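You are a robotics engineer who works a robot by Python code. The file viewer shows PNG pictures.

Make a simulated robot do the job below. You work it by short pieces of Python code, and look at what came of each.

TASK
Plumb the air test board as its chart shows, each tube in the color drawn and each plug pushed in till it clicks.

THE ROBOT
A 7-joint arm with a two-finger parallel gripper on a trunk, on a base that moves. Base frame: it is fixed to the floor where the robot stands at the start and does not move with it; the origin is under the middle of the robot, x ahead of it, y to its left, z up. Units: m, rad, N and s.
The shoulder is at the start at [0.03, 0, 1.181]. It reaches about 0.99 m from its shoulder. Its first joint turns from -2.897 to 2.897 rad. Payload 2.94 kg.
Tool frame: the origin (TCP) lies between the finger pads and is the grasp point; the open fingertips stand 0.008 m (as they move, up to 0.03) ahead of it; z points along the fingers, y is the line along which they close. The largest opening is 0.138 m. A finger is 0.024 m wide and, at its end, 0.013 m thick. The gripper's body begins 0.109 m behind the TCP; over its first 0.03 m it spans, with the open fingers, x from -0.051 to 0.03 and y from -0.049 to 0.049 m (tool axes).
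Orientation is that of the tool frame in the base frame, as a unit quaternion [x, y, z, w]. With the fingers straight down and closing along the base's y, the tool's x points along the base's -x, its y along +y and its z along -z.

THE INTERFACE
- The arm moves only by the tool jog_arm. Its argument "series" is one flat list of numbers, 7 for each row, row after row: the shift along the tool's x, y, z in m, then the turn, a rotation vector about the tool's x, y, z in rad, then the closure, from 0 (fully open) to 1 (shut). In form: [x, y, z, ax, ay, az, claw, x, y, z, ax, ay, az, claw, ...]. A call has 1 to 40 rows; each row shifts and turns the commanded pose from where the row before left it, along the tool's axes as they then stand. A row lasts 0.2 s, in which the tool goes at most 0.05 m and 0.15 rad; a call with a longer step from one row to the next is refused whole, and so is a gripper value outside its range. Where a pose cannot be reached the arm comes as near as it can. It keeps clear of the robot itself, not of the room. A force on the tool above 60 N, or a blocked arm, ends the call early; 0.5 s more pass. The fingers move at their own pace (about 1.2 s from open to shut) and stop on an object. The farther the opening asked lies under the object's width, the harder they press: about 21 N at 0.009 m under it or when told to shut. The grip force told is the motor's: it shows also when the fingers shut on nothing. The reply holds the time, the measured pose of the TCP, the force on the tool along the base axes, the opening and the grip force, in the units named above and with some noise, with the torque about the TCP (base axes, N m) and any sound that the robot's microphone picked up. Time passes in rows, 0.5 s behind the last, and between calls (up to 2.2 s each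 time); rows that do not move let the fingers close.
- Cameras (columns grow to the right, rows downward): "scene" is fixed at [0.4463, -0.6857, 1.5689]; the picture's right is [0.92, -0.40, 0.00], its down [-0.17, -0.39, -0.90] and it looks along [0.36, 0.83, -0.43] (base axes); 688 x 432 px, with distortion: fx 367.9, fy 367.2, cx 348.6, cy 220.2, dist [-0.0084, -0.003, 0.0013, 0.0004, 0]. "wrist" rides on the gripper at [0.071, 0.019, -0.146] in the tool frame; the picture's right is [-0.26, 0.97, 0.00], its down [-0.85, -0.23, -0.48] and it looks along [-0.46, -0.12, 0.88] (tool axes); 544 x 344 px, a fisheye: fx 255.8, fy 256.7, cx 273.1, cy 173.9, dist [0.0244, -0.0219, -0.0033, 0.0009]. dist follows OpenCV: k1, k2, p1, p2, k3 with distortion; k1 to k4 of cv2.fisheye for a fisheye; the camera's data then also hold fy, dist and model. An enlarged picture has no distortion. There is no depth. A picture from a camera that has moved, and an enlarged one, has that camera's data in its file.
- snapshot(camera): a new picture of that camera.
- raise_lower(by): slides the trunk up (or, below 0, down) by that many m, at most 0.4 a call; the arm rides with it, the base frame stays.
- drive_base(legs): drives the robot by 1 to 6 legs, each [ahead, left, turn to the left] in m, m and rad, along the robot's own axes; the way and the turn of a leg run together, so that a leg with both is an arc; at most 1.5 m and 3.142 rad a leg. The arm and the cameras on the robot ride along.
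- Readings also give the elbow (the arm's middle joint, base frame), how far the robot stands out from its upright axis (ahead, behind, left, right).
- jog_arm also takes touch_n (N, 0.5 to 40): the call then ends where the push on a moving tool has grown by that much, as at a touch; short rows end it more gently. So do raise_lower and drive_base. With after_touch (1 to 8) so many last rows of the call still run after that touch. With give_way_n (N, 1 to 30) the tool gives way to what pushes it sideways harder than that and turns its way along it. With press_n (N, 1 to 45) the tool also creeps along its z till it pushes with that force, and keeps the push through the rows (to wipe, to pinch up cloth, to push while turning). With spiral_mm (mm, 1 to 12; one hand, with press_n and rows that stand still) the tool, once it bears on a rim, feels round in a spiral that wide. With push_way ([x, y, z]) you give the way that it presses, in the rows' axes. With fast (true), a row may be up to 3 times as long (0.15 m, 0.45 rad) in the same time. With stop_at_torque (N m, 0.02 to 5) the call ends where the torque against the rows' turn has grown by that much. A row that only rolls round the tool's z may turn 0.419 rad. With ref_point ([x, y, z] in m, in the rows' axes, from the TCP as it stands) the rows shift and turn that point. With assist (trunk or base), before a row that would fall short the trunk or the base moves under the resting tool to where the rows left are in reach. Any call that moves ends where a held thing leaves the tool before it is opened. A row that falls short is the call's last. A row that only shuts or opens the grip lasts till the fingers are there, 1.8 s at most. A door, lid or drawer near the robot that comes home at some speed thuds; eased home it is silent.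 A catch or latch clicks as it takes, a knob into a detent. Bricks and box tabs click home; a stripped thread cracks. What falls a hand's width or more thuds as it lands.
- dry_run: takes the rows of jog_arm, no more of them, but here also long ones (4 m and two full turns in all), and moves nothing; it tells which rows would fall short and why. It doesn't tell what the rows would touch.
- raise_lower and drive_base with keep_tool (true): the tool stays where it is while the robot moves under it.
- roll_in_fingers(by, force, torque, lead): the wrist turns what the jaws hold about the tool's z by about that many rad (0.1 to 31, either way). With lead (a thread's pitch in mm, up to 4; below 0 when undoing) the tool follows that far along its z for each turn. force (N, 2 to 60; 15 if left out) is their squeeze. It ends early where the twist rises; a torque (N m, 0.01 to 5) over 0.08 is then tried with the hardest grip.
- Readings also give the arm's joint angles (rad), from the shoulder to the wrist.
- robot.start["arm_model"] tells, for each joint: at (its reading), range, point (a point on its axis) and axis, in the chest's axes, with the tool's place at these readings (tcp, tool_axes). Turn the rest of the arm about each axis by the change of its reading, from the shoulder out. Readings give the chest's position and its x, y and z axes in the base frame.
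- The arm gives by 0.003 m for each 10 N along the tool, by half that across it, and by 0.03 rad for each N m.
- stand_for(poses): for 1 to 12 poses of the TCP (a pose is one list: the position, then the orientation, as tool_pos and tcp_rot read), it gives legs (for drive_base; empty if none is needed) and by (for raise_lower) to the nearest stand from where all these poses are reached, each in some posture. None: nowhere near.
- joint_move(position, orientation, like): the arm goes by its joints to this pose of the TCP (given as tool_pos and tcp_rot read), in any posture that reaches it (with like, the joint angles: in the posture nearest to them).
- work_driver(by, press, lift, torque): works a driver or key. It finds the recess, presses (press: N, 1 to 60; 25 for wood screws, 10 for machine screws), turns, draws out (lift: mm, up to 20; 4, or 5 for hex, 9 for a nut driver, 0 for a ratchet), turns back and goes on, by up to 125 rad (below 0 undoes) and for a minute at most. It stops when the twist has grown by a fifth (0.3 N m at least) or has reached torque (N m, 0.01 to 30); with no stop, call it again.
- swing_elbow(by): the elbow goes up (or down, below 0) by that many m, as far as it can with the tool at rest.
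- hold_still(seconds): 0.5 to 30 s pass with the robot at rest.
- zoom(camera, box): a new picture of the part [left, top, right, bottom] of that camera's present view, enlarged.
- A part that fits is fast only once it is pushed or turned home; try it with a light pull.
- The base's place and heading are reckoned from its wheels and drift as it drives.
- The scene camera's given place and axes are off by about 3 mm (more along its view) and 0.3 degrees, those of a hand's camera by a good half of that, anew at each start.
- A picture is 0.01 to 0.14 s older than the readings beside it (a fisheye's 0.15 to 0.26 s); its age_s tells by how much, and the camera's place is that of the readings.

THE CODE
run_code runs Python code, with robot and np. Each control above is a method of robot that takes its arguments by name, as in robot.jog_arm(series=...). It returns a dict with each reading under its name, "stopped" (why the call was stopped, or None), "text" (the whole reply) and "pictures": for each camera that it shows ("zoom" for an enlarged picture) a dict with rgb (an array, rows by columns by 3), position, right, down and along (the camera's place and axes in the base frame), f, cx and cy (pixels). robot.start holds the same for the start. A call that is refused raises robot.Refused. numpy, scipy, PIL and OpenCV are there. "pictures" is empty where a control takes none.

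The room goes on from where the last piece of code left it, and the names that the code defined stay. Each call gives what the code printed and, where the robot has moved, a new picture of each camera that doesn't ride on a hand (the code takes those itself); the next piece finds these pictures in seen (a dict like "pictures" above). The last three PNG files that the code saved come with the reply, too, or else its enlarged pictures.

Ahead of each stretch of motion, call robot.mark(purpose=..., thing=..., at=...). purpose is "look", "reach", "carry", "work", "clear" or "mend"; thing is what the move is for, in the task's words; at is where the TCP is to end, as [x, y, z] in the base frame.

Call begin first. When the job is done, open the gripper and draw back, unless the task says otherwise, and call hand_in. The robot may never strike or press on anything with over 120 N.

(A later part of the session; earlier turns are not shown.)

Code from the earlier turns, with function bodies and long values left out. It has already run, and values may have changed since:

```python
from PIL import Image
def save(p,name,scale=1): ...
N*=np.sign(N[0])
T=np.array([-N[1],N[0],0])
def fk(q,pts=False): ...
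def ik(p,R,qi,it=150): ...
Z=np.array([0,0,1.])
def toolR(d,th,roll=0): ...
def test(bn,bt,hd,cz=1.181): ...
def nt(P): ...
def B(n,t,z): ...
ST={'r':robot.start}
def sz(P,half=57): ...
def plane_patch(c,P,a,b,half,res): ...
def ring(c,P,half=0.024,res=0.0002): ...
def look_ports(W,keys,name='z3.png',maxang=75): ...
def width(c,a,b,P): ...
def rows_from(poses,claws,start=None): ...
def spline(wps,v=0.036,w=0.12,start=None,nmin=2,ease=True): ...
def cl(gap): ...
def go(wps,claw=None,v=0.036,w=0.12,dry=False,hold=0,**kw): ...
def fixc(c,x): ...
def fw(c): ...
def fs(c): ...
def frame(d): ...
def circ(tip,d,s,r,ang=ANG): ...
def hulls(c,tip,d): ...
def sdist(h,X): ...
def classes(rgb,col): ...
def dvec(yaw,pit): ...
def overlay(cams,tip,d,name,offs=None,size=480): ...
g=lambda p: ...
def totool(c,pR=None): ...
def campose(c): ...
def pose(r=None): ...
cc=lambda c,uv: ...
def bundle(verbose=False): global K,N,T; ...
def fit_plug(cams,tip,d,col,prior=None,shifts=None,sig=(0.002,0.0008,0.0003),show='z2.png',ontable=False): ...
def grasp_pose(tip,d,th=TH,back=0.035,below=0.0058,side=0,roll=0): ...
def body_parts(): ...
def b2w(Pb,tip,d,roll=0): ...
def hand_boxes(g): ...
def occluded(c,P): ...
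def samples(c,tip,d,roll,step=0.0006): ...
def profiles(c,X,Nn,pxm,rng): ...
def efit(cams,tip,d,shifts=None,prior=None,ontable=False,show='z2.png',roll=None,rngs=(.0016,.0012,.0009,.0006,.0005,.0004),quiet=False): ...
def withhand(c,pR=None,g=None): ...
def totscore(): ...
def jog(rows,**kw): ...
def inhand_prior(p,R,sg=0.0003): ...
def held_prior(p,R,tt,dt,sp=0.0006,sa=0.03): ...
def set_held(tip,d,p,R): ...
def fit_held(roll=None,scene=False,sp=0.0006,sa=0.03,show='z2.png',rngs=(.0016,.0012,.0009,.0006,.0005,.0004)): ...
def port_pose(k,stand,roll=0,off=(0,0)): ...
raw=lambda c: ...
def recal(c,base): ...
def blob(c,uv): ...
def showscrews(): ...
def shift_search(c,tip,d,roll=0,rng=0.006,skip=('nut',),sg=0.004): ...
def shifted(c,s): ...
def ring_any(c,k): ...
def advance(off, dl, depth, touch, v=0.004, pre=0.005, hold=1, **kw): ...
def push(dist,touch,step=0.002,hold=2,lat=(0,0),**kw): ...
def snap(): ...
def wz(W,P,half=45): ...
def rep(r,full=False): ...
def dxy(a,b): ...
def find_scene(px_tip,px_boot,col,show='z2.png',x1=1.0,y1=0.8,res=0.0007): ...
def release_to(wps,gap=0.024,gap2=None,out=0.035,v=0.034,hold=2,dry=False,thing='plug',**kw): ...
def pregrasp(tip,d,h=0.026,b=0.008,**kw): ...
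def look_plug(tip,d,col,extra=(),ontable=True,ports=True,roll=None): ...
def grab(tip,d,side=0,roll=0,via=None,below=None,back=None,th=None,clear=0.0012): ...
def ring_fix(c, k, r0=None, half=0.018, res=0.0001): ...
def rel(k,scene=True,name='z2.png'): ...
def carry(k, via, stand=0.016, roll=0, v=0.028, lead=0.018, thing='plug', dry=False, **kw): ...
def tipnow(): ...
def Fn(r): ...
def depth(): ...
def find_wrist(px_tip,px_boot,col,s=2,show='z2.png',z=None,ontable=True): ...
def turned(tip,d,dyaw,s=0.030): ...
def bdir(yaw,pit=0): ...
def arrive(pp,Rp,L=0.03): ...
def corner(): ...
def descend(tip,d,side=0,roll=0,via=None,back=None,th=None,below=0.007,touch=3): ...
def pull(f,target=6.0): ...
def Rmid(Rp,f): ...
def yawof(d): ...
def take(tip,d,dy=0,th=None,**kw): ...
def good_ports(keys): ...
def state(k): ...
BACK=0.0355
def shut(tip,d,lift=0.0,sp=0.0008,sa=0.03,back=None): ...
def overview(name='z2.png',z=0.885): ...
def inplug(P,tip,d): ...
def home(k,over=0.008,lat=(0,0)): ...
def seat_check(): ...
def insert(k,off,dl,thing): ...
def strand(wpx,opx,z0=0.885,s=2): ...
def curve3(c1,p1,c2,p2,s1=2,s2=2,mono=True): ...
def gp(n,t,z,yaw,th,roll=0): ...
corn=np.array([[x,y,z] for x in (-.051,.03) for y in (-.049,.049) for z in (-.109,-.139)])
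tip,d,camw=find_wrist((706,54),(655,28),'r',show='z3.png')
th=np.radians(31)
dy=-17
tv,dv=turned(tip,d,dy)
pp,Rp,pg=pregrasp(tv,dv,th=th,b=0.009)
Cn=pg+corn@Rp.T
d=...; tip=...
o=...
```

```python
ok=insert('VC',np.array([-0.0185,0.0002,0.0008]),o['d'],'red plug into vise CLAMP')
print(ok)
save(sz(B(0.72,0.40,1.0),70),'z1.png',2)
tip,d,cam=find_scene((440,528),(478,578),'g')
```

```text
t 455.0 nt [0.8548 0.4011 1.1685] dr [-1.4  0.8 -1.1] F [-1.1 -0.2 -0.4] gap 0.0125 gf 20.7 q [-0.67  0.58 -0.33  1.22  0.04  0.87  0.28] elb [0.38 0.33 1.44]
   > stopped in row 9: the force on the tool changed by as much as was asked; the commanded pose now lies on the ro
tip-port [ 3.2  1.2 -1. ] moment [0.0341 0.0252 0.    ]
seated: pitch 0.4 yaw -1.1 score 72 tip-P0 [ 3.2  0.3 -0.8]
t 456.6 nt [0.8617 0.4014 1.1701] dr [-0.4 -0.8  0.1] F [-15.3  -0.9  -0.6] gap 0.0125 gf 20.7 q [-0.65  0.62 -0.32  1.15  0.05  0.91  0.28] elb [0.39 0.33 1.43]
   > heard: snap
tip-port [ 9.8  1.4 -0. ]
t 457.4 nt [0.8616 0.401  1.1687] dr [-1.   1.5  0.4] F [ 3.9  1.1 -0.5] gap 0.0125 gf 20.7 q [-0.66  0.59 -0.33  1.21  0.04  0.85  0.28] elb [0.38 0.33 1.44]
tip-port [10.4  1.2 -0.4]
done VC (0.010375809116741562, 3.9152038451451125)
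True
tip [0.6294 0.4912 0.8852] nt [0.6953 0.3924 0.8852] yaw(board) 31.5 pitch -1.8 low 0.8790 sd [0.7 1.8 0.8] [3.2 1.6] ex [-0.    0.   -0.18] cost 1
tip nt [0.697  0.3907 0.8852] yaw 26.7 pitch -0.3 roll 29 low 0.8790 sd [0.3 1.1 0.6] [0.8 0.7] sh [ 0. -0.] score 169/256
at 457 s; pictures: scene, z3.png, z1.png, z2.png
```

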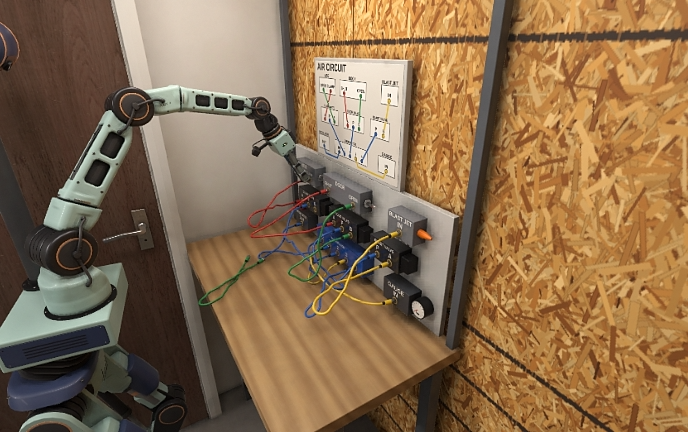

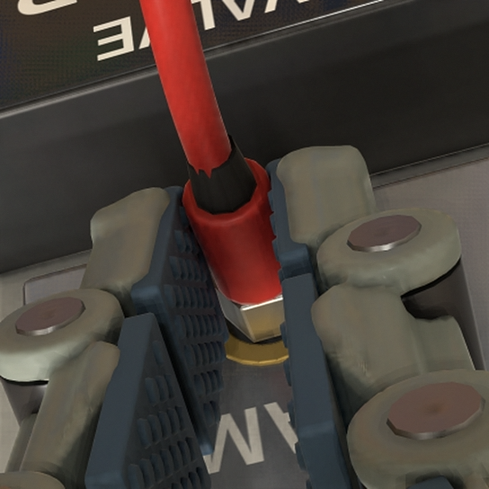

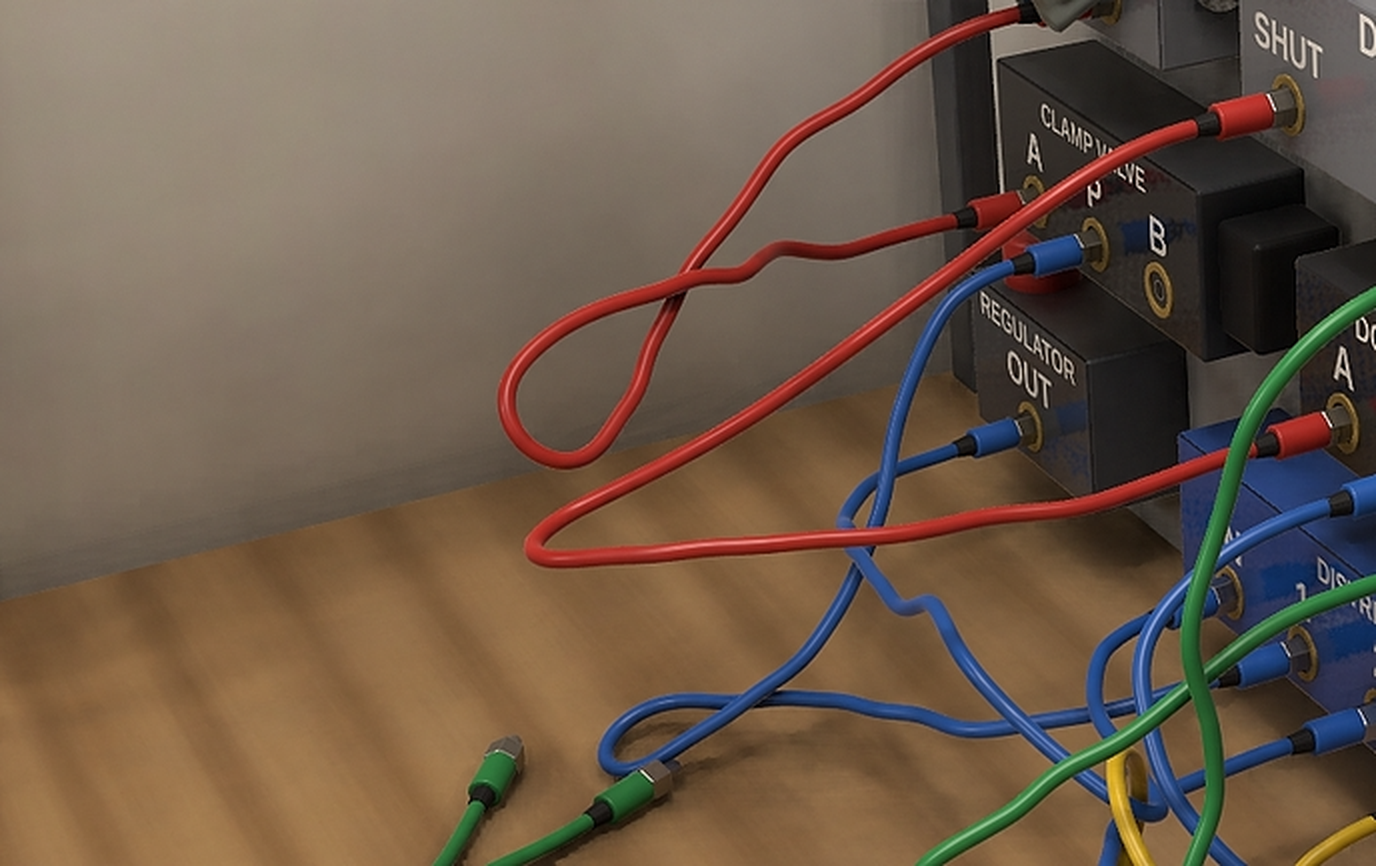

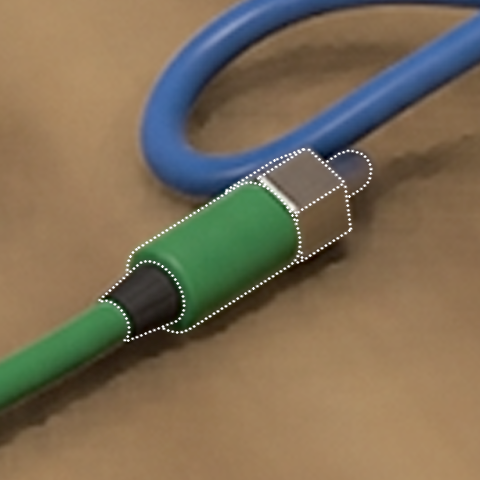

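```python
th=np.radians(27); dy=0
tv,dv=turned(tip,d,dy); pp,Rp,pg=pregrasp(tv,dv,th=th,b=0.016)
robot.mark(purpose='reach',thing='first plug of the green tube for clamp valve B',at=[float(a) for a in pg])
r=release_to([(B(0.715,0.355,1.19),Rmid(Rp,0.3)),(B(0.625,0.345,1.06),Rmid(Rp,0.8))]+arrive(pp,Rp,0.03),gap2=0.023)
if r is not None: tip,d=look_plug(tip,d,'g',[cam])
```

```text
t 462.0 nt [0.6438 0.3663 0.9394] dr [ 0.1 -0.2 -0.8] F [-0.1  0.3 -0.6] gap 0.0231 gf 0.1 q [-0.22  0.41  0.18  2.24  0.76  0.06 -1.  ] elb [0.35 0.25 1.48]
tip [0.6331 0.4895 0.8855] nt [0.6987 0.3902 0.8855] yaw(board) 25.6 pitch -0.6 low 0.8791 sd [0.9 0.5 0.7] [1.  1.6] ex [-0.    0.01 -0.26 -0.98  0.31 -0.33] cost 6
tip nt [0.6986 0.3898 0.8859] yaw 25.0 pitch 1.0 roll 29 low 0.8790 sd [0.5 0.3 0.5] [0.3 0.4] sh [-0.  -0.   0.2 -0.3] score 366/490
at 462 s; pictures: scene, z1.png, z2.png
```

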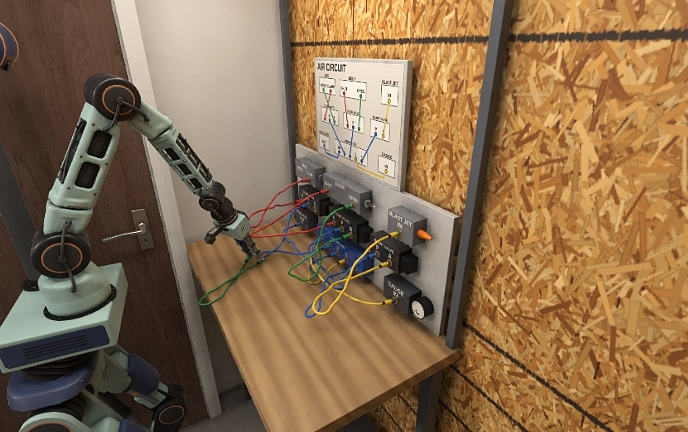

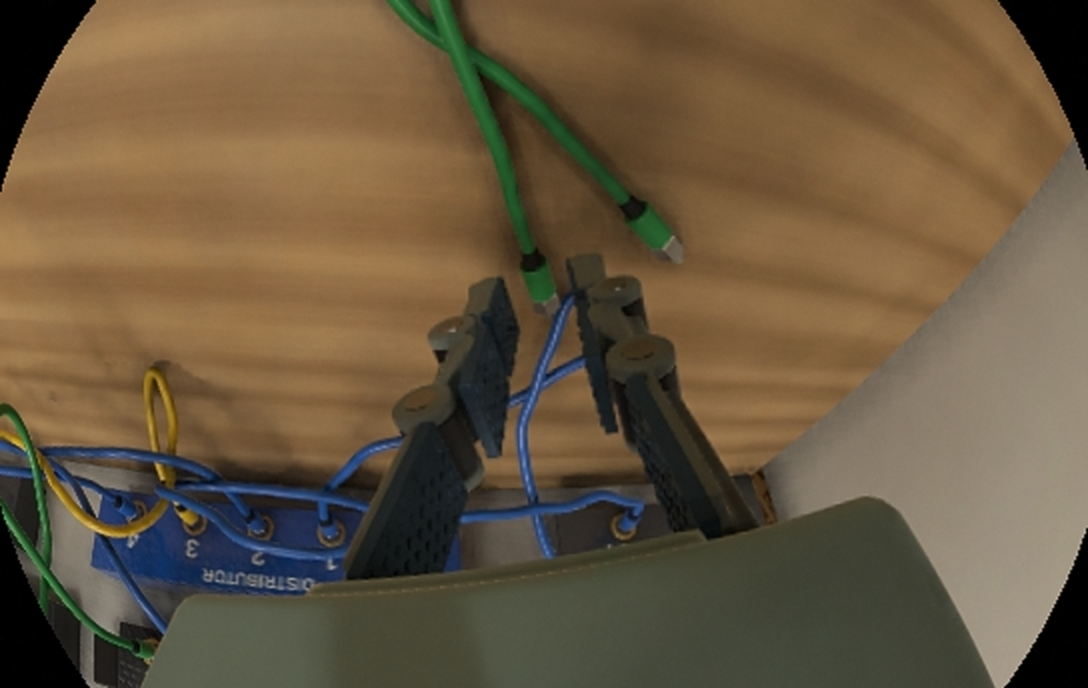

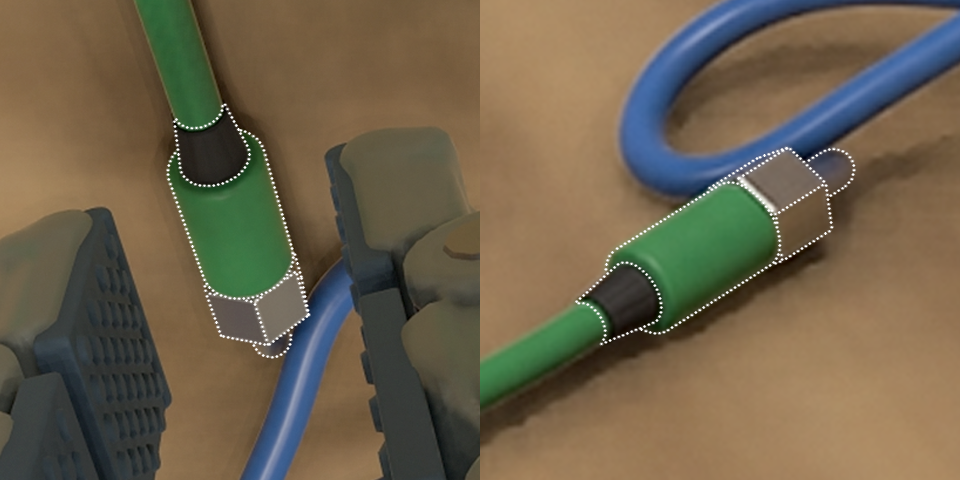

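```python
print([j['range'] for j in (robot.start['arm_model']['joints'] if isinstance(robot.start['arm_model'],dict) and 'joints' in robot.start['arm_model'] else [])])
th=np.radians(24); dh=np.r_[d[:2],0]/np.linalg.norm(d[:2])
pg,Rg=grasp_pose(tip,d,th=th,back=BACK,below=0.007); go([(pg-dh*0.009+Z*0.010,Rg),(pg,Rg)],v=0.005,dry=True)
if take(tip,d,0,th,via=[-dh*0.010+Z*0.011,-dh*0.005+Z*0.003]):
    t_=tipnow(); print(nt(t_))
    r=carry('CB',[(t_+Z*0.035-N*0.006-T*0.01,0.1),(B(0.73,0.36,1.0),0.75)],v=0.026,roll=np.radians(10),thing='green plug to clamp valve B')
    if r is not None and r['finger_gap']>0.01:
        overview('z4.png')
        o=rel('CB')
        Image.open('z4.png').save('z1.png')
```

```text
[]
10 every row is in reach
t 464.7 nt [0.6649 0.3722 0.912 ] dr [ 1.1 -0.8 -0.3] F [-0.5 -0.8 -0.3] gap 0.0231 gf 0.0 q [-0.33  0.52  0.08  2.15  0.75  0.06 -0.94] elb [0.38 0.27 1.45]
   > stopped in row 10: the force on the tool changed by as much as was asked; the commanded pose now lies on the r
corner z 0.8797 err [0.3 1.7 2.3]
axial err 0.9
t 465.4 nt [0.6644 0.3719 0.9116] dr [ 1.2 -0.8  1. ] F [0.  0.1 1.5] gap 0.0124 gf 20.8 q [-0.33  0.52  0.08  2.16  0.75  0.06 -0.95] elb [0.38 0.27 1.45]
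held tip [-24.2   1.6  39.5] ang 23.8 side -0.3
tip nt [0.6992 0.3881 0.8854] yaw 25.1 pitch 0.3 roll 27 low 0.8790 sd [0.6 0.3 0.6] [0.8 0.9] sh [-0. -0.] score 74/87
held tip [-23.9  -0.1  39.9] ang 24.5 side -0.2
back 36.7 below 5.9
[0.6992 0.3881 0.8854]
t 468.5 nt [0.8352 0.364  1.065 ] dr [0.1 2.8 1.3] F [-0.4 -1.  -0.2] gap 0.0124 gf 20.7 q [-0.64  0.63 -0.48  1.48  0.58  0.7  -0.19] elb [0.39 0.32 1.43]
scene lock [-1.3 -0.9] 0.74
tip nt [0.8738 0.3689 1.0394] yaw 0.7 pitch 0.7 roll 42 low 1.0327 sd [0.5 0.2 0.5] [0.5 0.5] sh [ 0.  -0.  -0.2  0.2] score 119/161
held tip [-23.9   0.4  40. ] ang 24.4 side 0.6
map: tip-port [-17.2   0.5   0.8]
wrist: tip-port [-17.2  -0.1   1.2] ring r 0.00878 n 43
two views: tip-port [-18.4  -0.1   2. ] [0.0001, 0.0001] [0.0, 0.0] tip moved [-0.9 -0.   0.6] port moved [ 0.3  0.6 -0.6]
at 469 s; pictures: scene, z2.png, z3.png, z1.png
```

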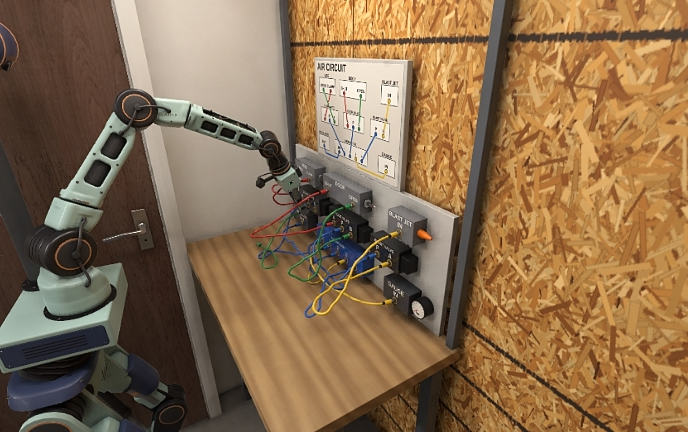

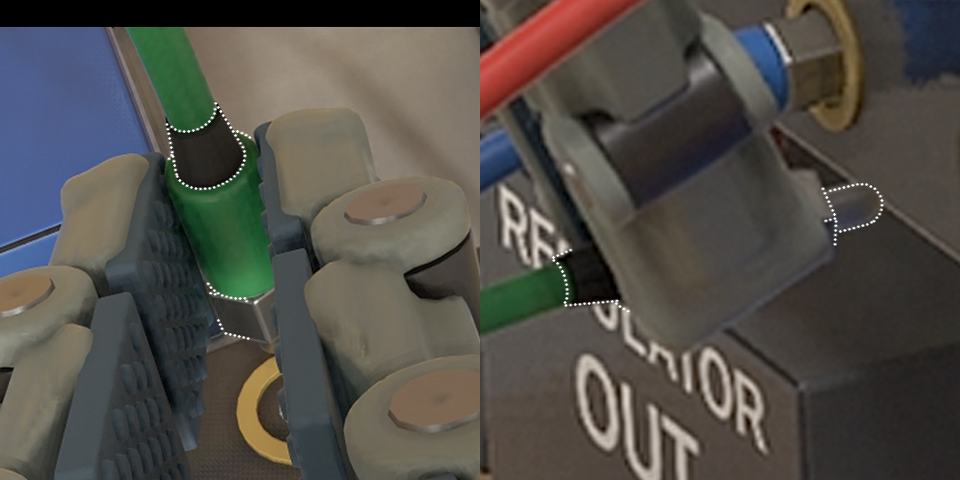

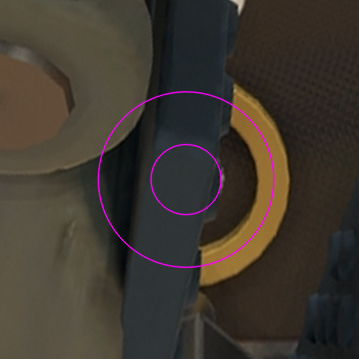

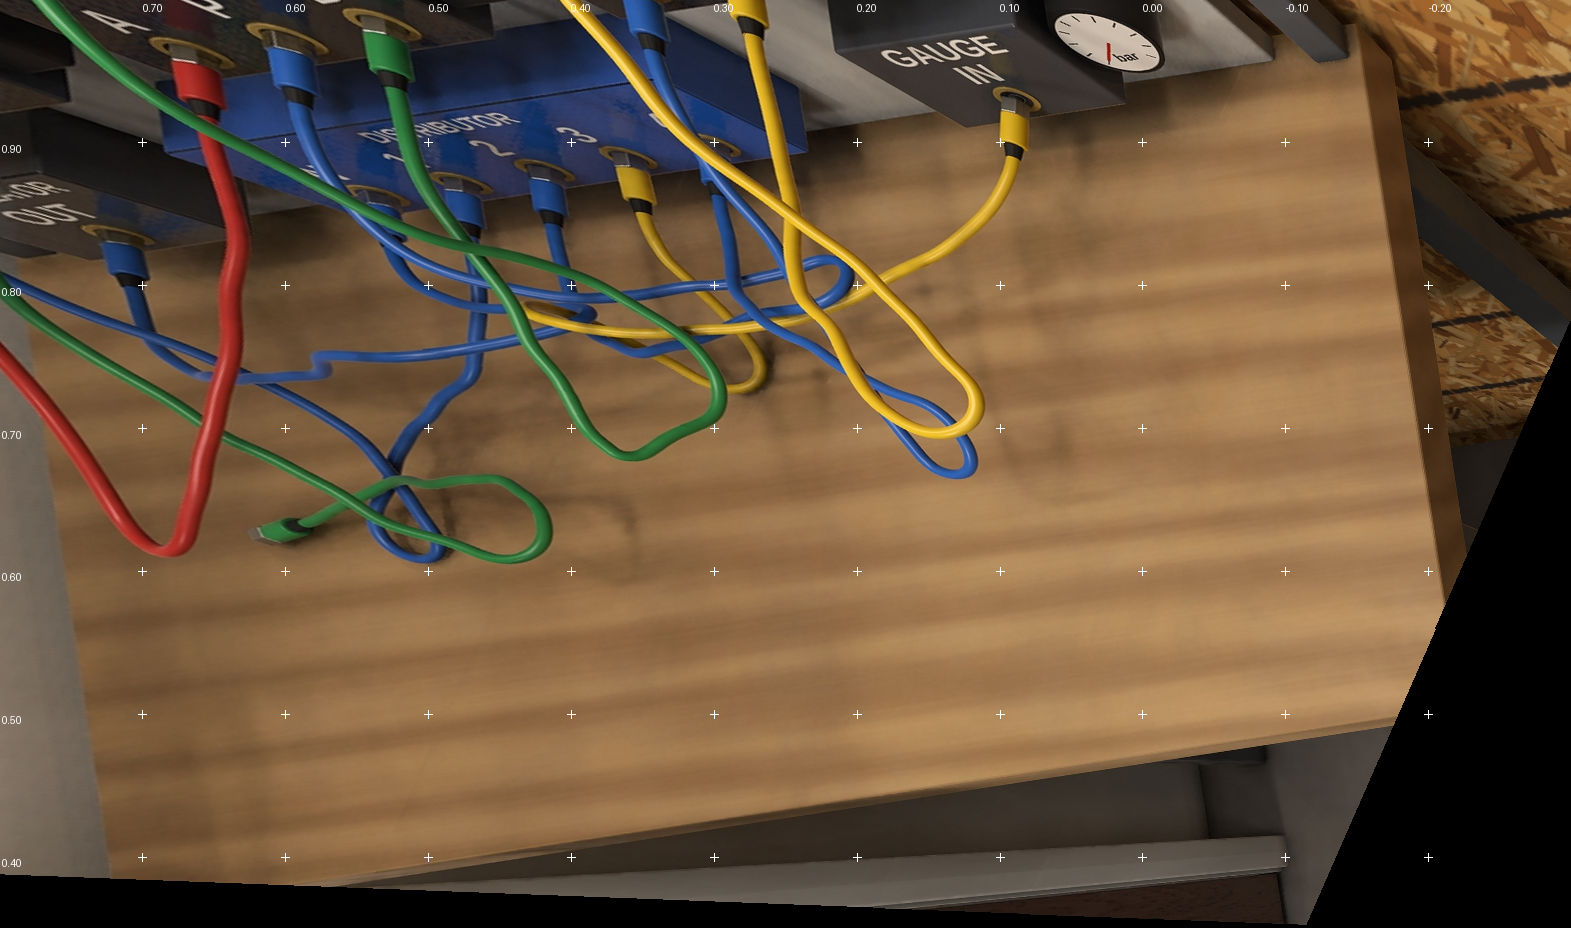

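```python
ok=insert('CB',np.array([-0.018,-0.0001,0.0017]),o['d'],'green plug into clamp valve B')
print(ok)
overview('z1.png'); save(sz(B(0.71,0.42,0.96),62),'z2.png',2)
```

```text
t 471.6 nt [0.8581 0.3641 1.062 ] dr [ 0.5 -0.2 -0.4] F [ 0.6 -0.1 -1.5] gap 0.0124 gf 20.9 q [-0.61  0.7  -0.47  1.35  0.58  0.76 -0.15] elb [0.41 0.33 1.41]
   > stopped in row 9: the force on the tool changed by as much as was asked; the commanded pose now lies on the ro
tip-port [ 4.4 -0.2 -1.9] moment [ 0.0069 -0.0213  0.1   ]
seated: pitch 0.9 yaw -1.2 score 66 tip-P0 [ 4.5 -1.1 -1.3]
t 473.2 nt [0.8643 0.3641 1.0631] dr [-1.4 -0.7  0.5] F [-14.6  -0.    0.3] gap 0.0124 gf 21.2 q [-0.59  0.73 -0.47  1.29  0.58  0.82 -0.14] elb [0.42 0.32 1.41]
   > heard: snap
tip-port [10.2  0.1 -1.5]
t 474.1 nt [0.8638 0.3643 1.0627] dr [-0.   1.  -0.8] F [ 4.7  2.2 -1.1] gap 0.0124 gf 20.4 q [-0.6   0.71 -0.47  1.34  0.58  0.77 -0.15] elb [0.42 0.33 1.41]
tip-port [10.3  0.  -1. ]
done CB (0.01031181222063738, 4.707841215157119)
True
at 474 s; pictures: scene, z3.png, z1.png, z2.png
```

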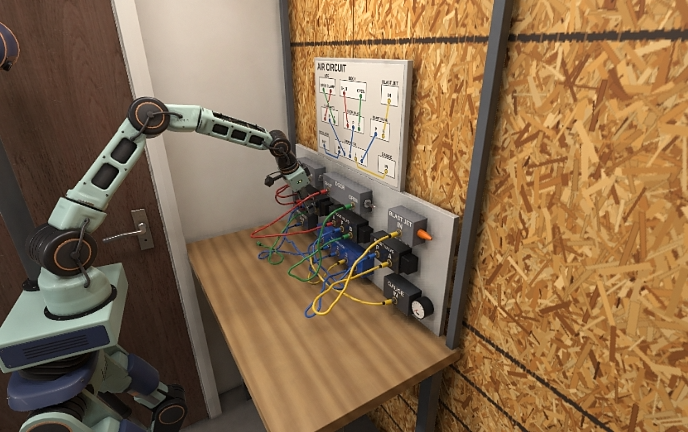

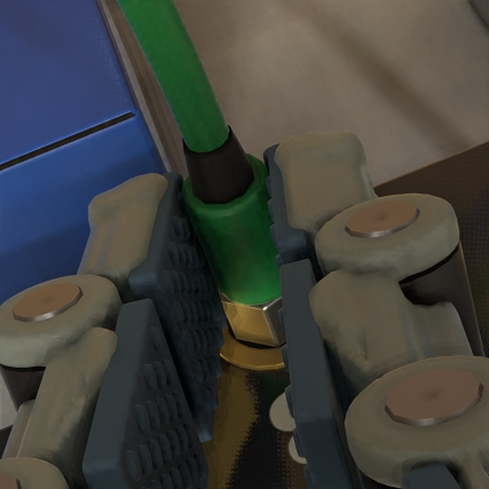

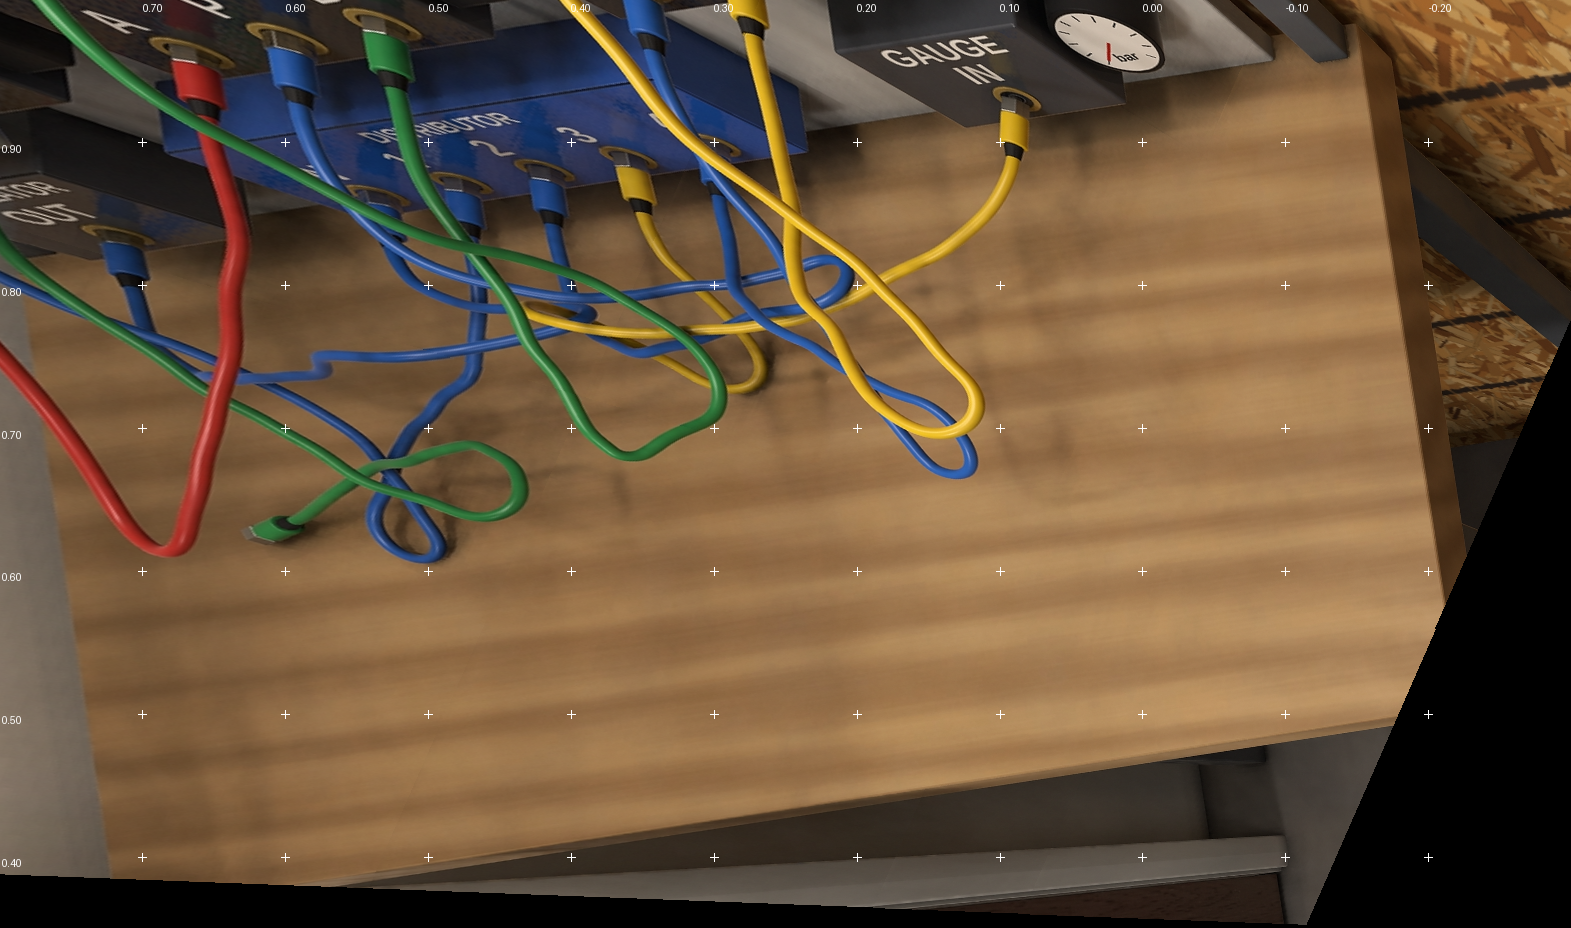

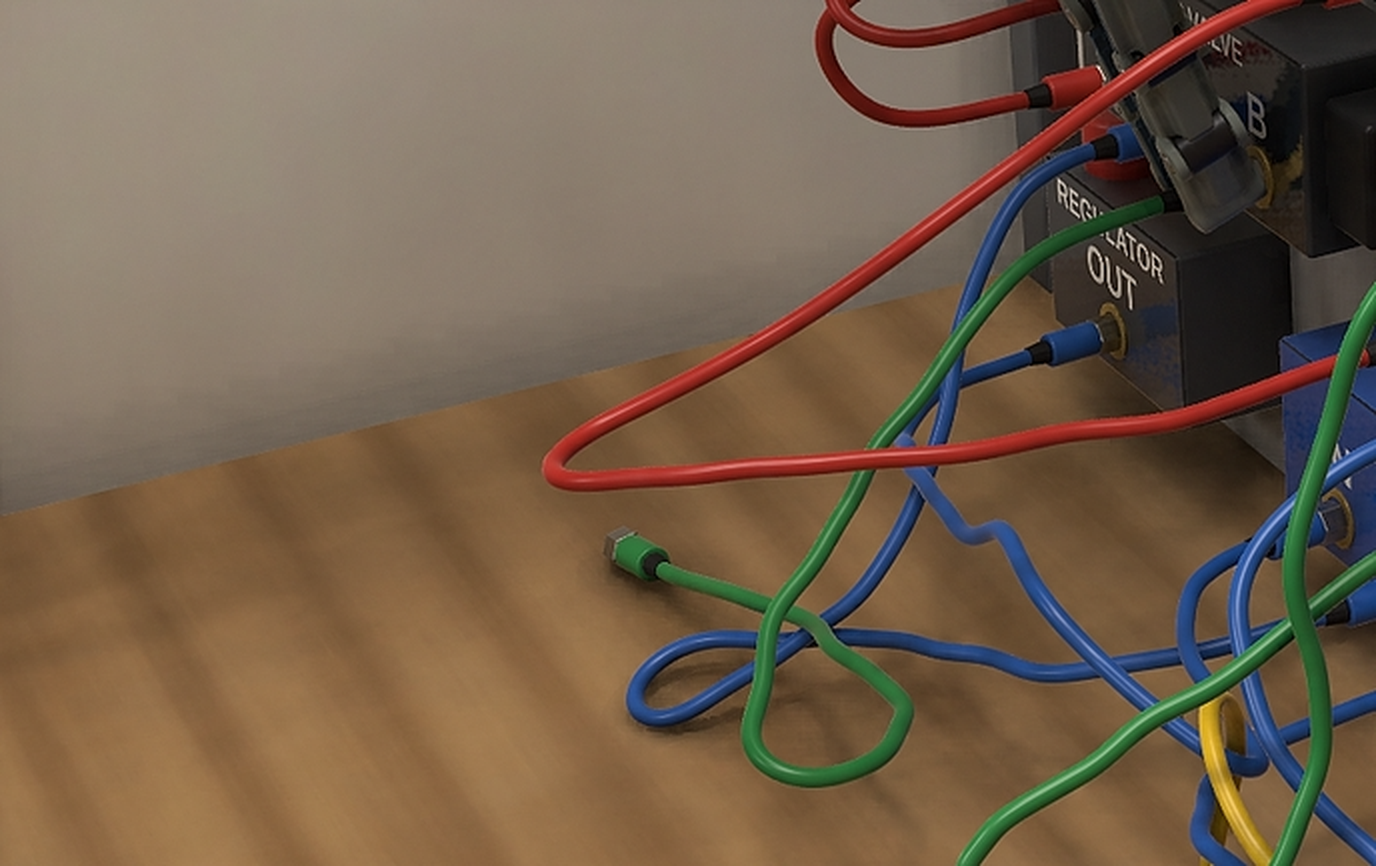

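```python
save(sz(B(0.76,0.40,1.12),55),'z1.png',2); save(ST['W'],'z3.png',2)
tip,d,cam=find_scene((238,537),(298,522),'g')
```

```text
tip [0.6226 0.6309 0.885 ] nt [0.7093 0.5316 0.885 ] yaw(board) 97.0 pitch -2.9 low 0.8790 sd [0.6 2.1 0.8] [2.9 1.5] ex [ 0.    0.   -0.16] cost 4
tip nt [0.7082 0.5318 0.8847] yaw 98.7 pitch -3.3 roll 45 low 0.8790 sd [0.3 1.7 0.7] [1.4 1.4] sh [0. 0.] score 91/209
at 474 s; pictures: z1.png, z3.png, z2.png
```

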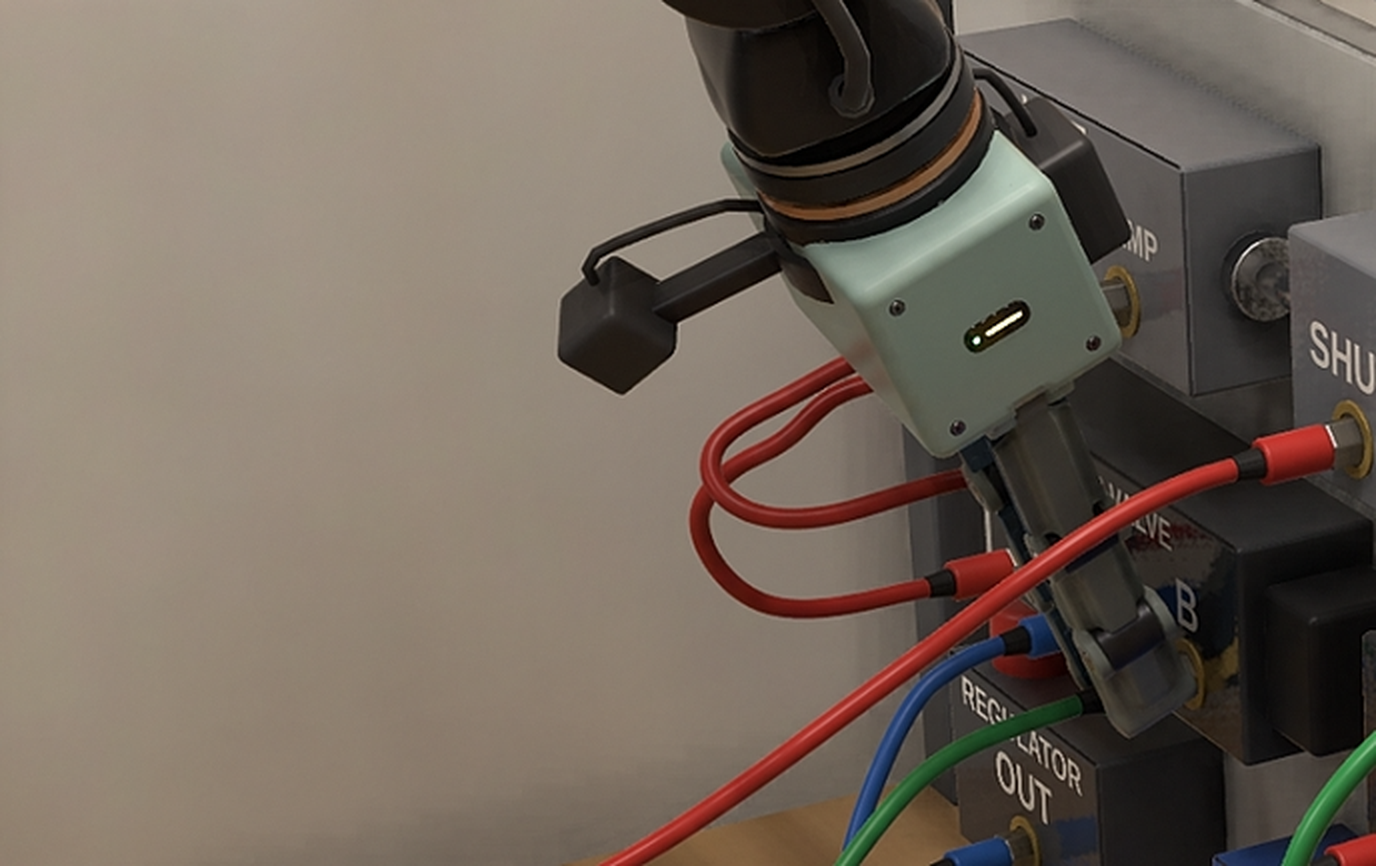

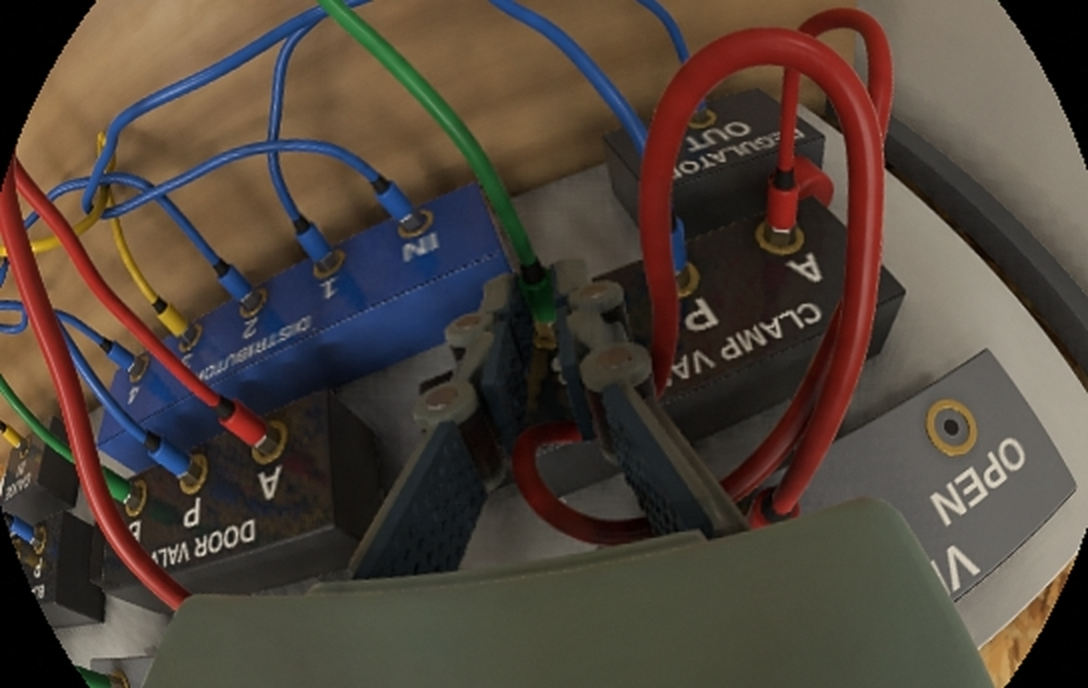

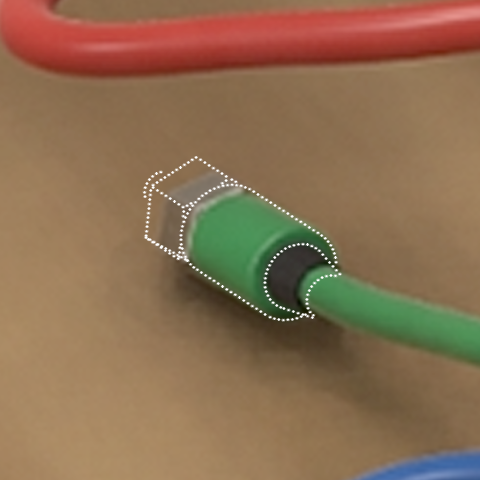

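```python
R0=pose()[1]; R1=toolR(bdir(5),np.radians(18),np.radians(3))
robot.mark(purpose='reach',thing='second plug of the green tube for vise OPEN',at=[float(a) for a in B(0.713,0.497,0.912)])
r=release_to([(B(0.77,0.345,1.125),R0),(B(0.68,0.365,1.19),Rmid(R1,0.6)),(B(0.645,0.44,1.205),R1)],v=0.03)
save(ST['W'],'z1.png',2); szp=sz(B(0.72,0.42,1.0),70); save(szp,'z2.png',2)
wzp=wz(ST['W'],B(0.71,0.43,1.0),110); save(wzp,'z3.png',2)
```

```text
t 478.1 nt [0.6417 0.4388 1.2068] dr [-0.9  1.   1.2] F [-0.5  0.3  0.2] gap 0.0245 gf 0.1 q [-1.05  0.14 -0.48  1.67  0.01  1.03  0.34] elb [0.24 0.28 1.51]
at 478 s; pictures: scene, z1.png, z2.png, z3.png
```

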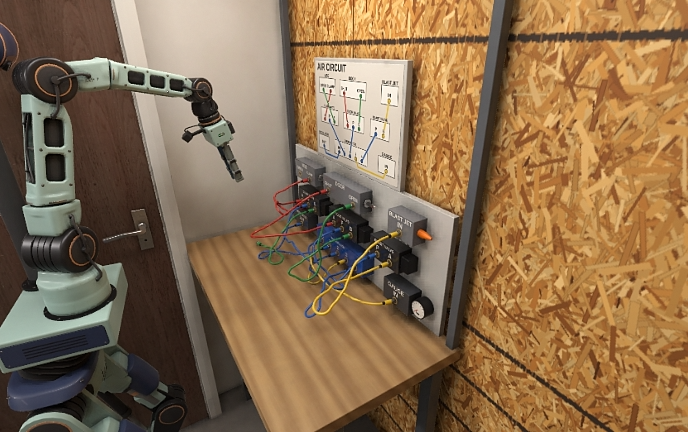

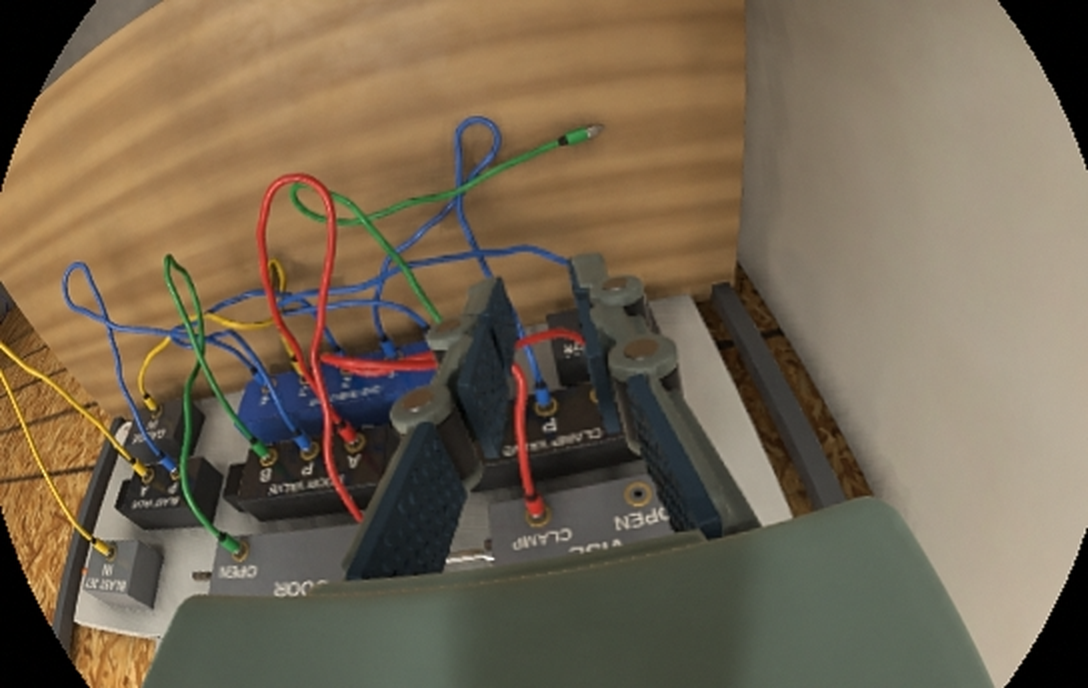

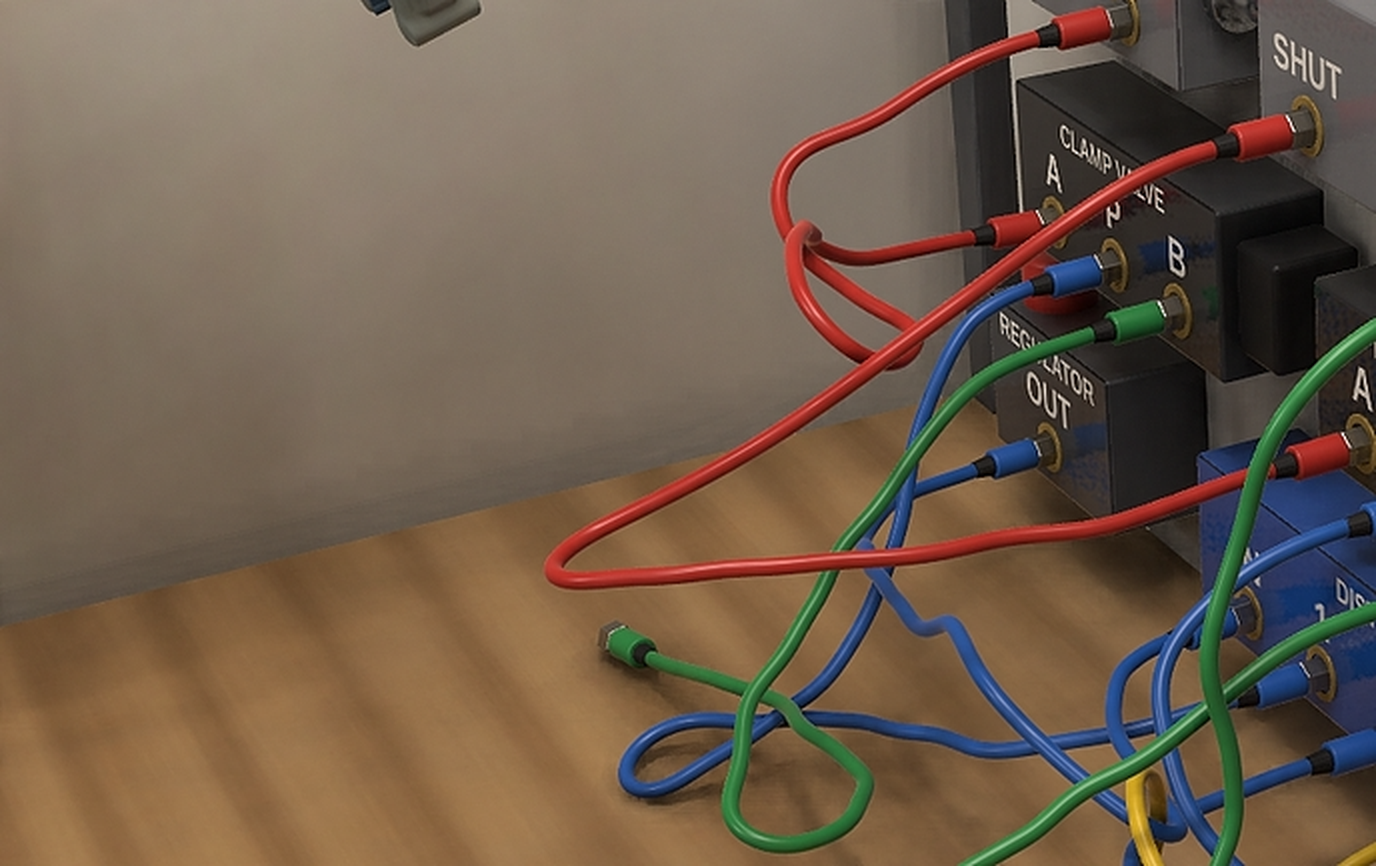

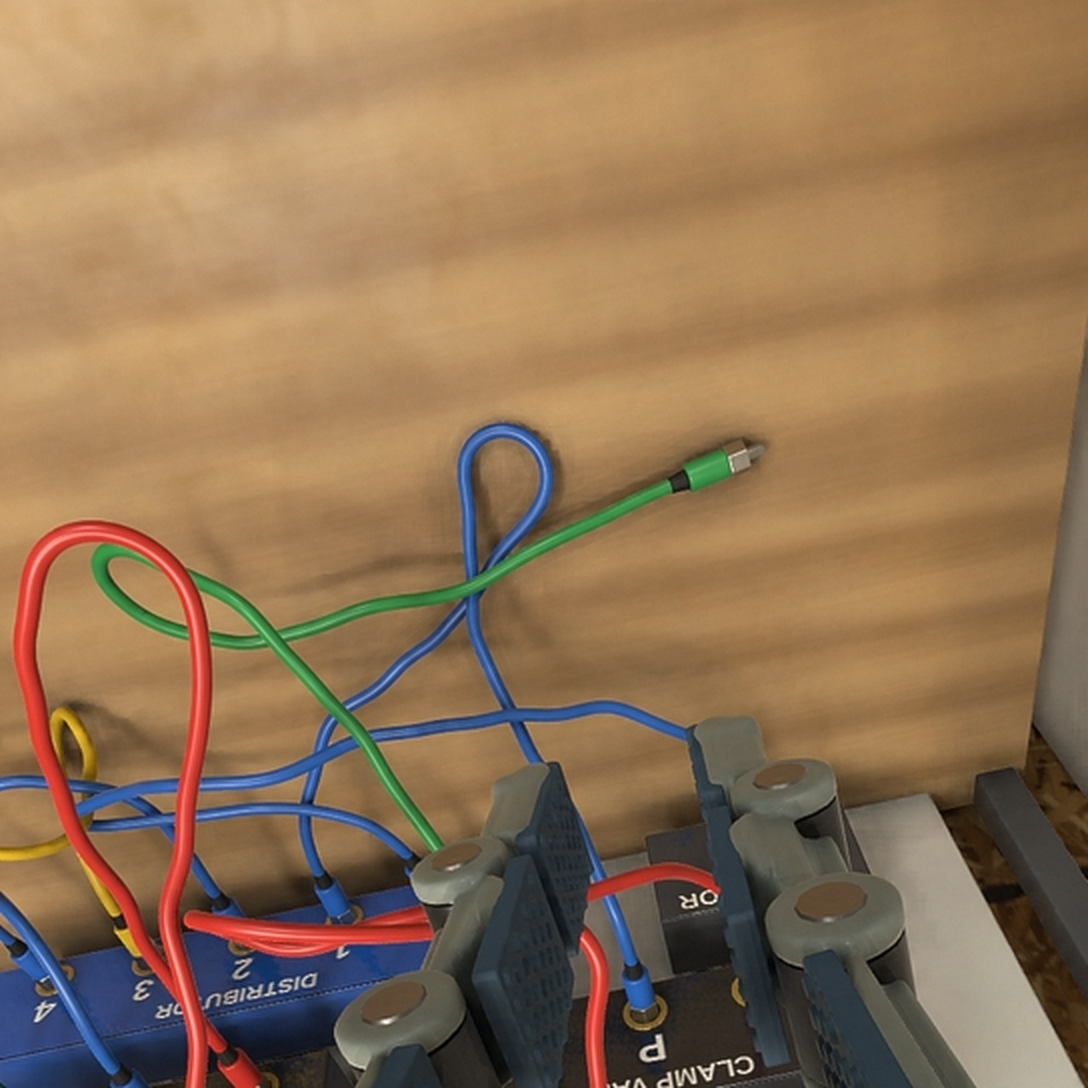

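```python
tip,d,camw=find_wrist((601,128),(558,143),'g',show='z3.png')
th=np.radians(24); dy=-16
tv,dv=turned(tip,d,dy); pp,Rp,pg=pregrasp(tv,dv,th=th,b=0.008)
Cn=pg+corn@Rp.T; print('body t max',(Cn@T).max(),'n max',(Cn@N).max(),'cam',nt(pg+Rp@[.071,.019,-.146]))
wps=[(B(0.67,0.485,1.08),Rmid(Rp,0.7)),(pp-Rp[:,2]*0.012+Z*0.02-N*0.008,Rp),(pp,Rp)]
ps=spline(wps,v=0.032); dr=robot.dry_run(series=rows_from(ps,[cl(0.029)]*len(ps)))['text']; print(dr)
if 'every row is in reach' in dr:
    r=go(wps,claw=cl(0.029),v=0.032,hold=2)
    tip,d=look_plug(tip,d,'g',[camw])
```

```text
tip [0.6231 0.6264 0.8852] nt [0.7092 0.5271 0.8852] yaw(board) 99.7 pitch -1.4 low 0.8790 sd [0.7 0.6 1.6] [2.3 4.3] ex [-0.  -0.  -0.1] cost 2
tip nt [0.7099 0.5259 0.8842] yaw 97.4 pitch -6.0 roll 49 low 0.8789 sd [0.4 0.4 1.1] [1.4 3.2] sh [-0. -0.] score 193/274
body t max 0.5144781525153174 n max 0.7638623699653642 cam [0.6775 0.384  1.0314]
every row is in reach
t 481.7 nt [0.7128 0.4869 0.9388] dr [-3.8  0.1  0.1] F [ 0.2  0.6 -0.1] gap 0.0293 gf 0.1 q [-0.56  0.74 -0.13  1.56  0.53  0.78 -1.47] elb [0.43 0.33 1.4 ]
tip [0.6234 0.6239 0.8829] nt [0.7091 0.5245 0.8829] yaw(board) 94.1 pitch -14.5 low 0.8789 sd [0.3 1.1 1. ] [1.3 2.5] ex [ 0.01 -0.01 -0.18  0.72  1.1  -0.15] cost 5
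tip nt [0.7086 0.5259 0.8836] yaw 95.6 pitch -10.1 roll -9 low 0.8790 sd [0.1 0.5 0.6] [0.4 0.7] sh [ 0.   0.  -1.1  0.6] score 386/493
at 482 s; pictures: scene, z3.png, z1.png, z2.png
```

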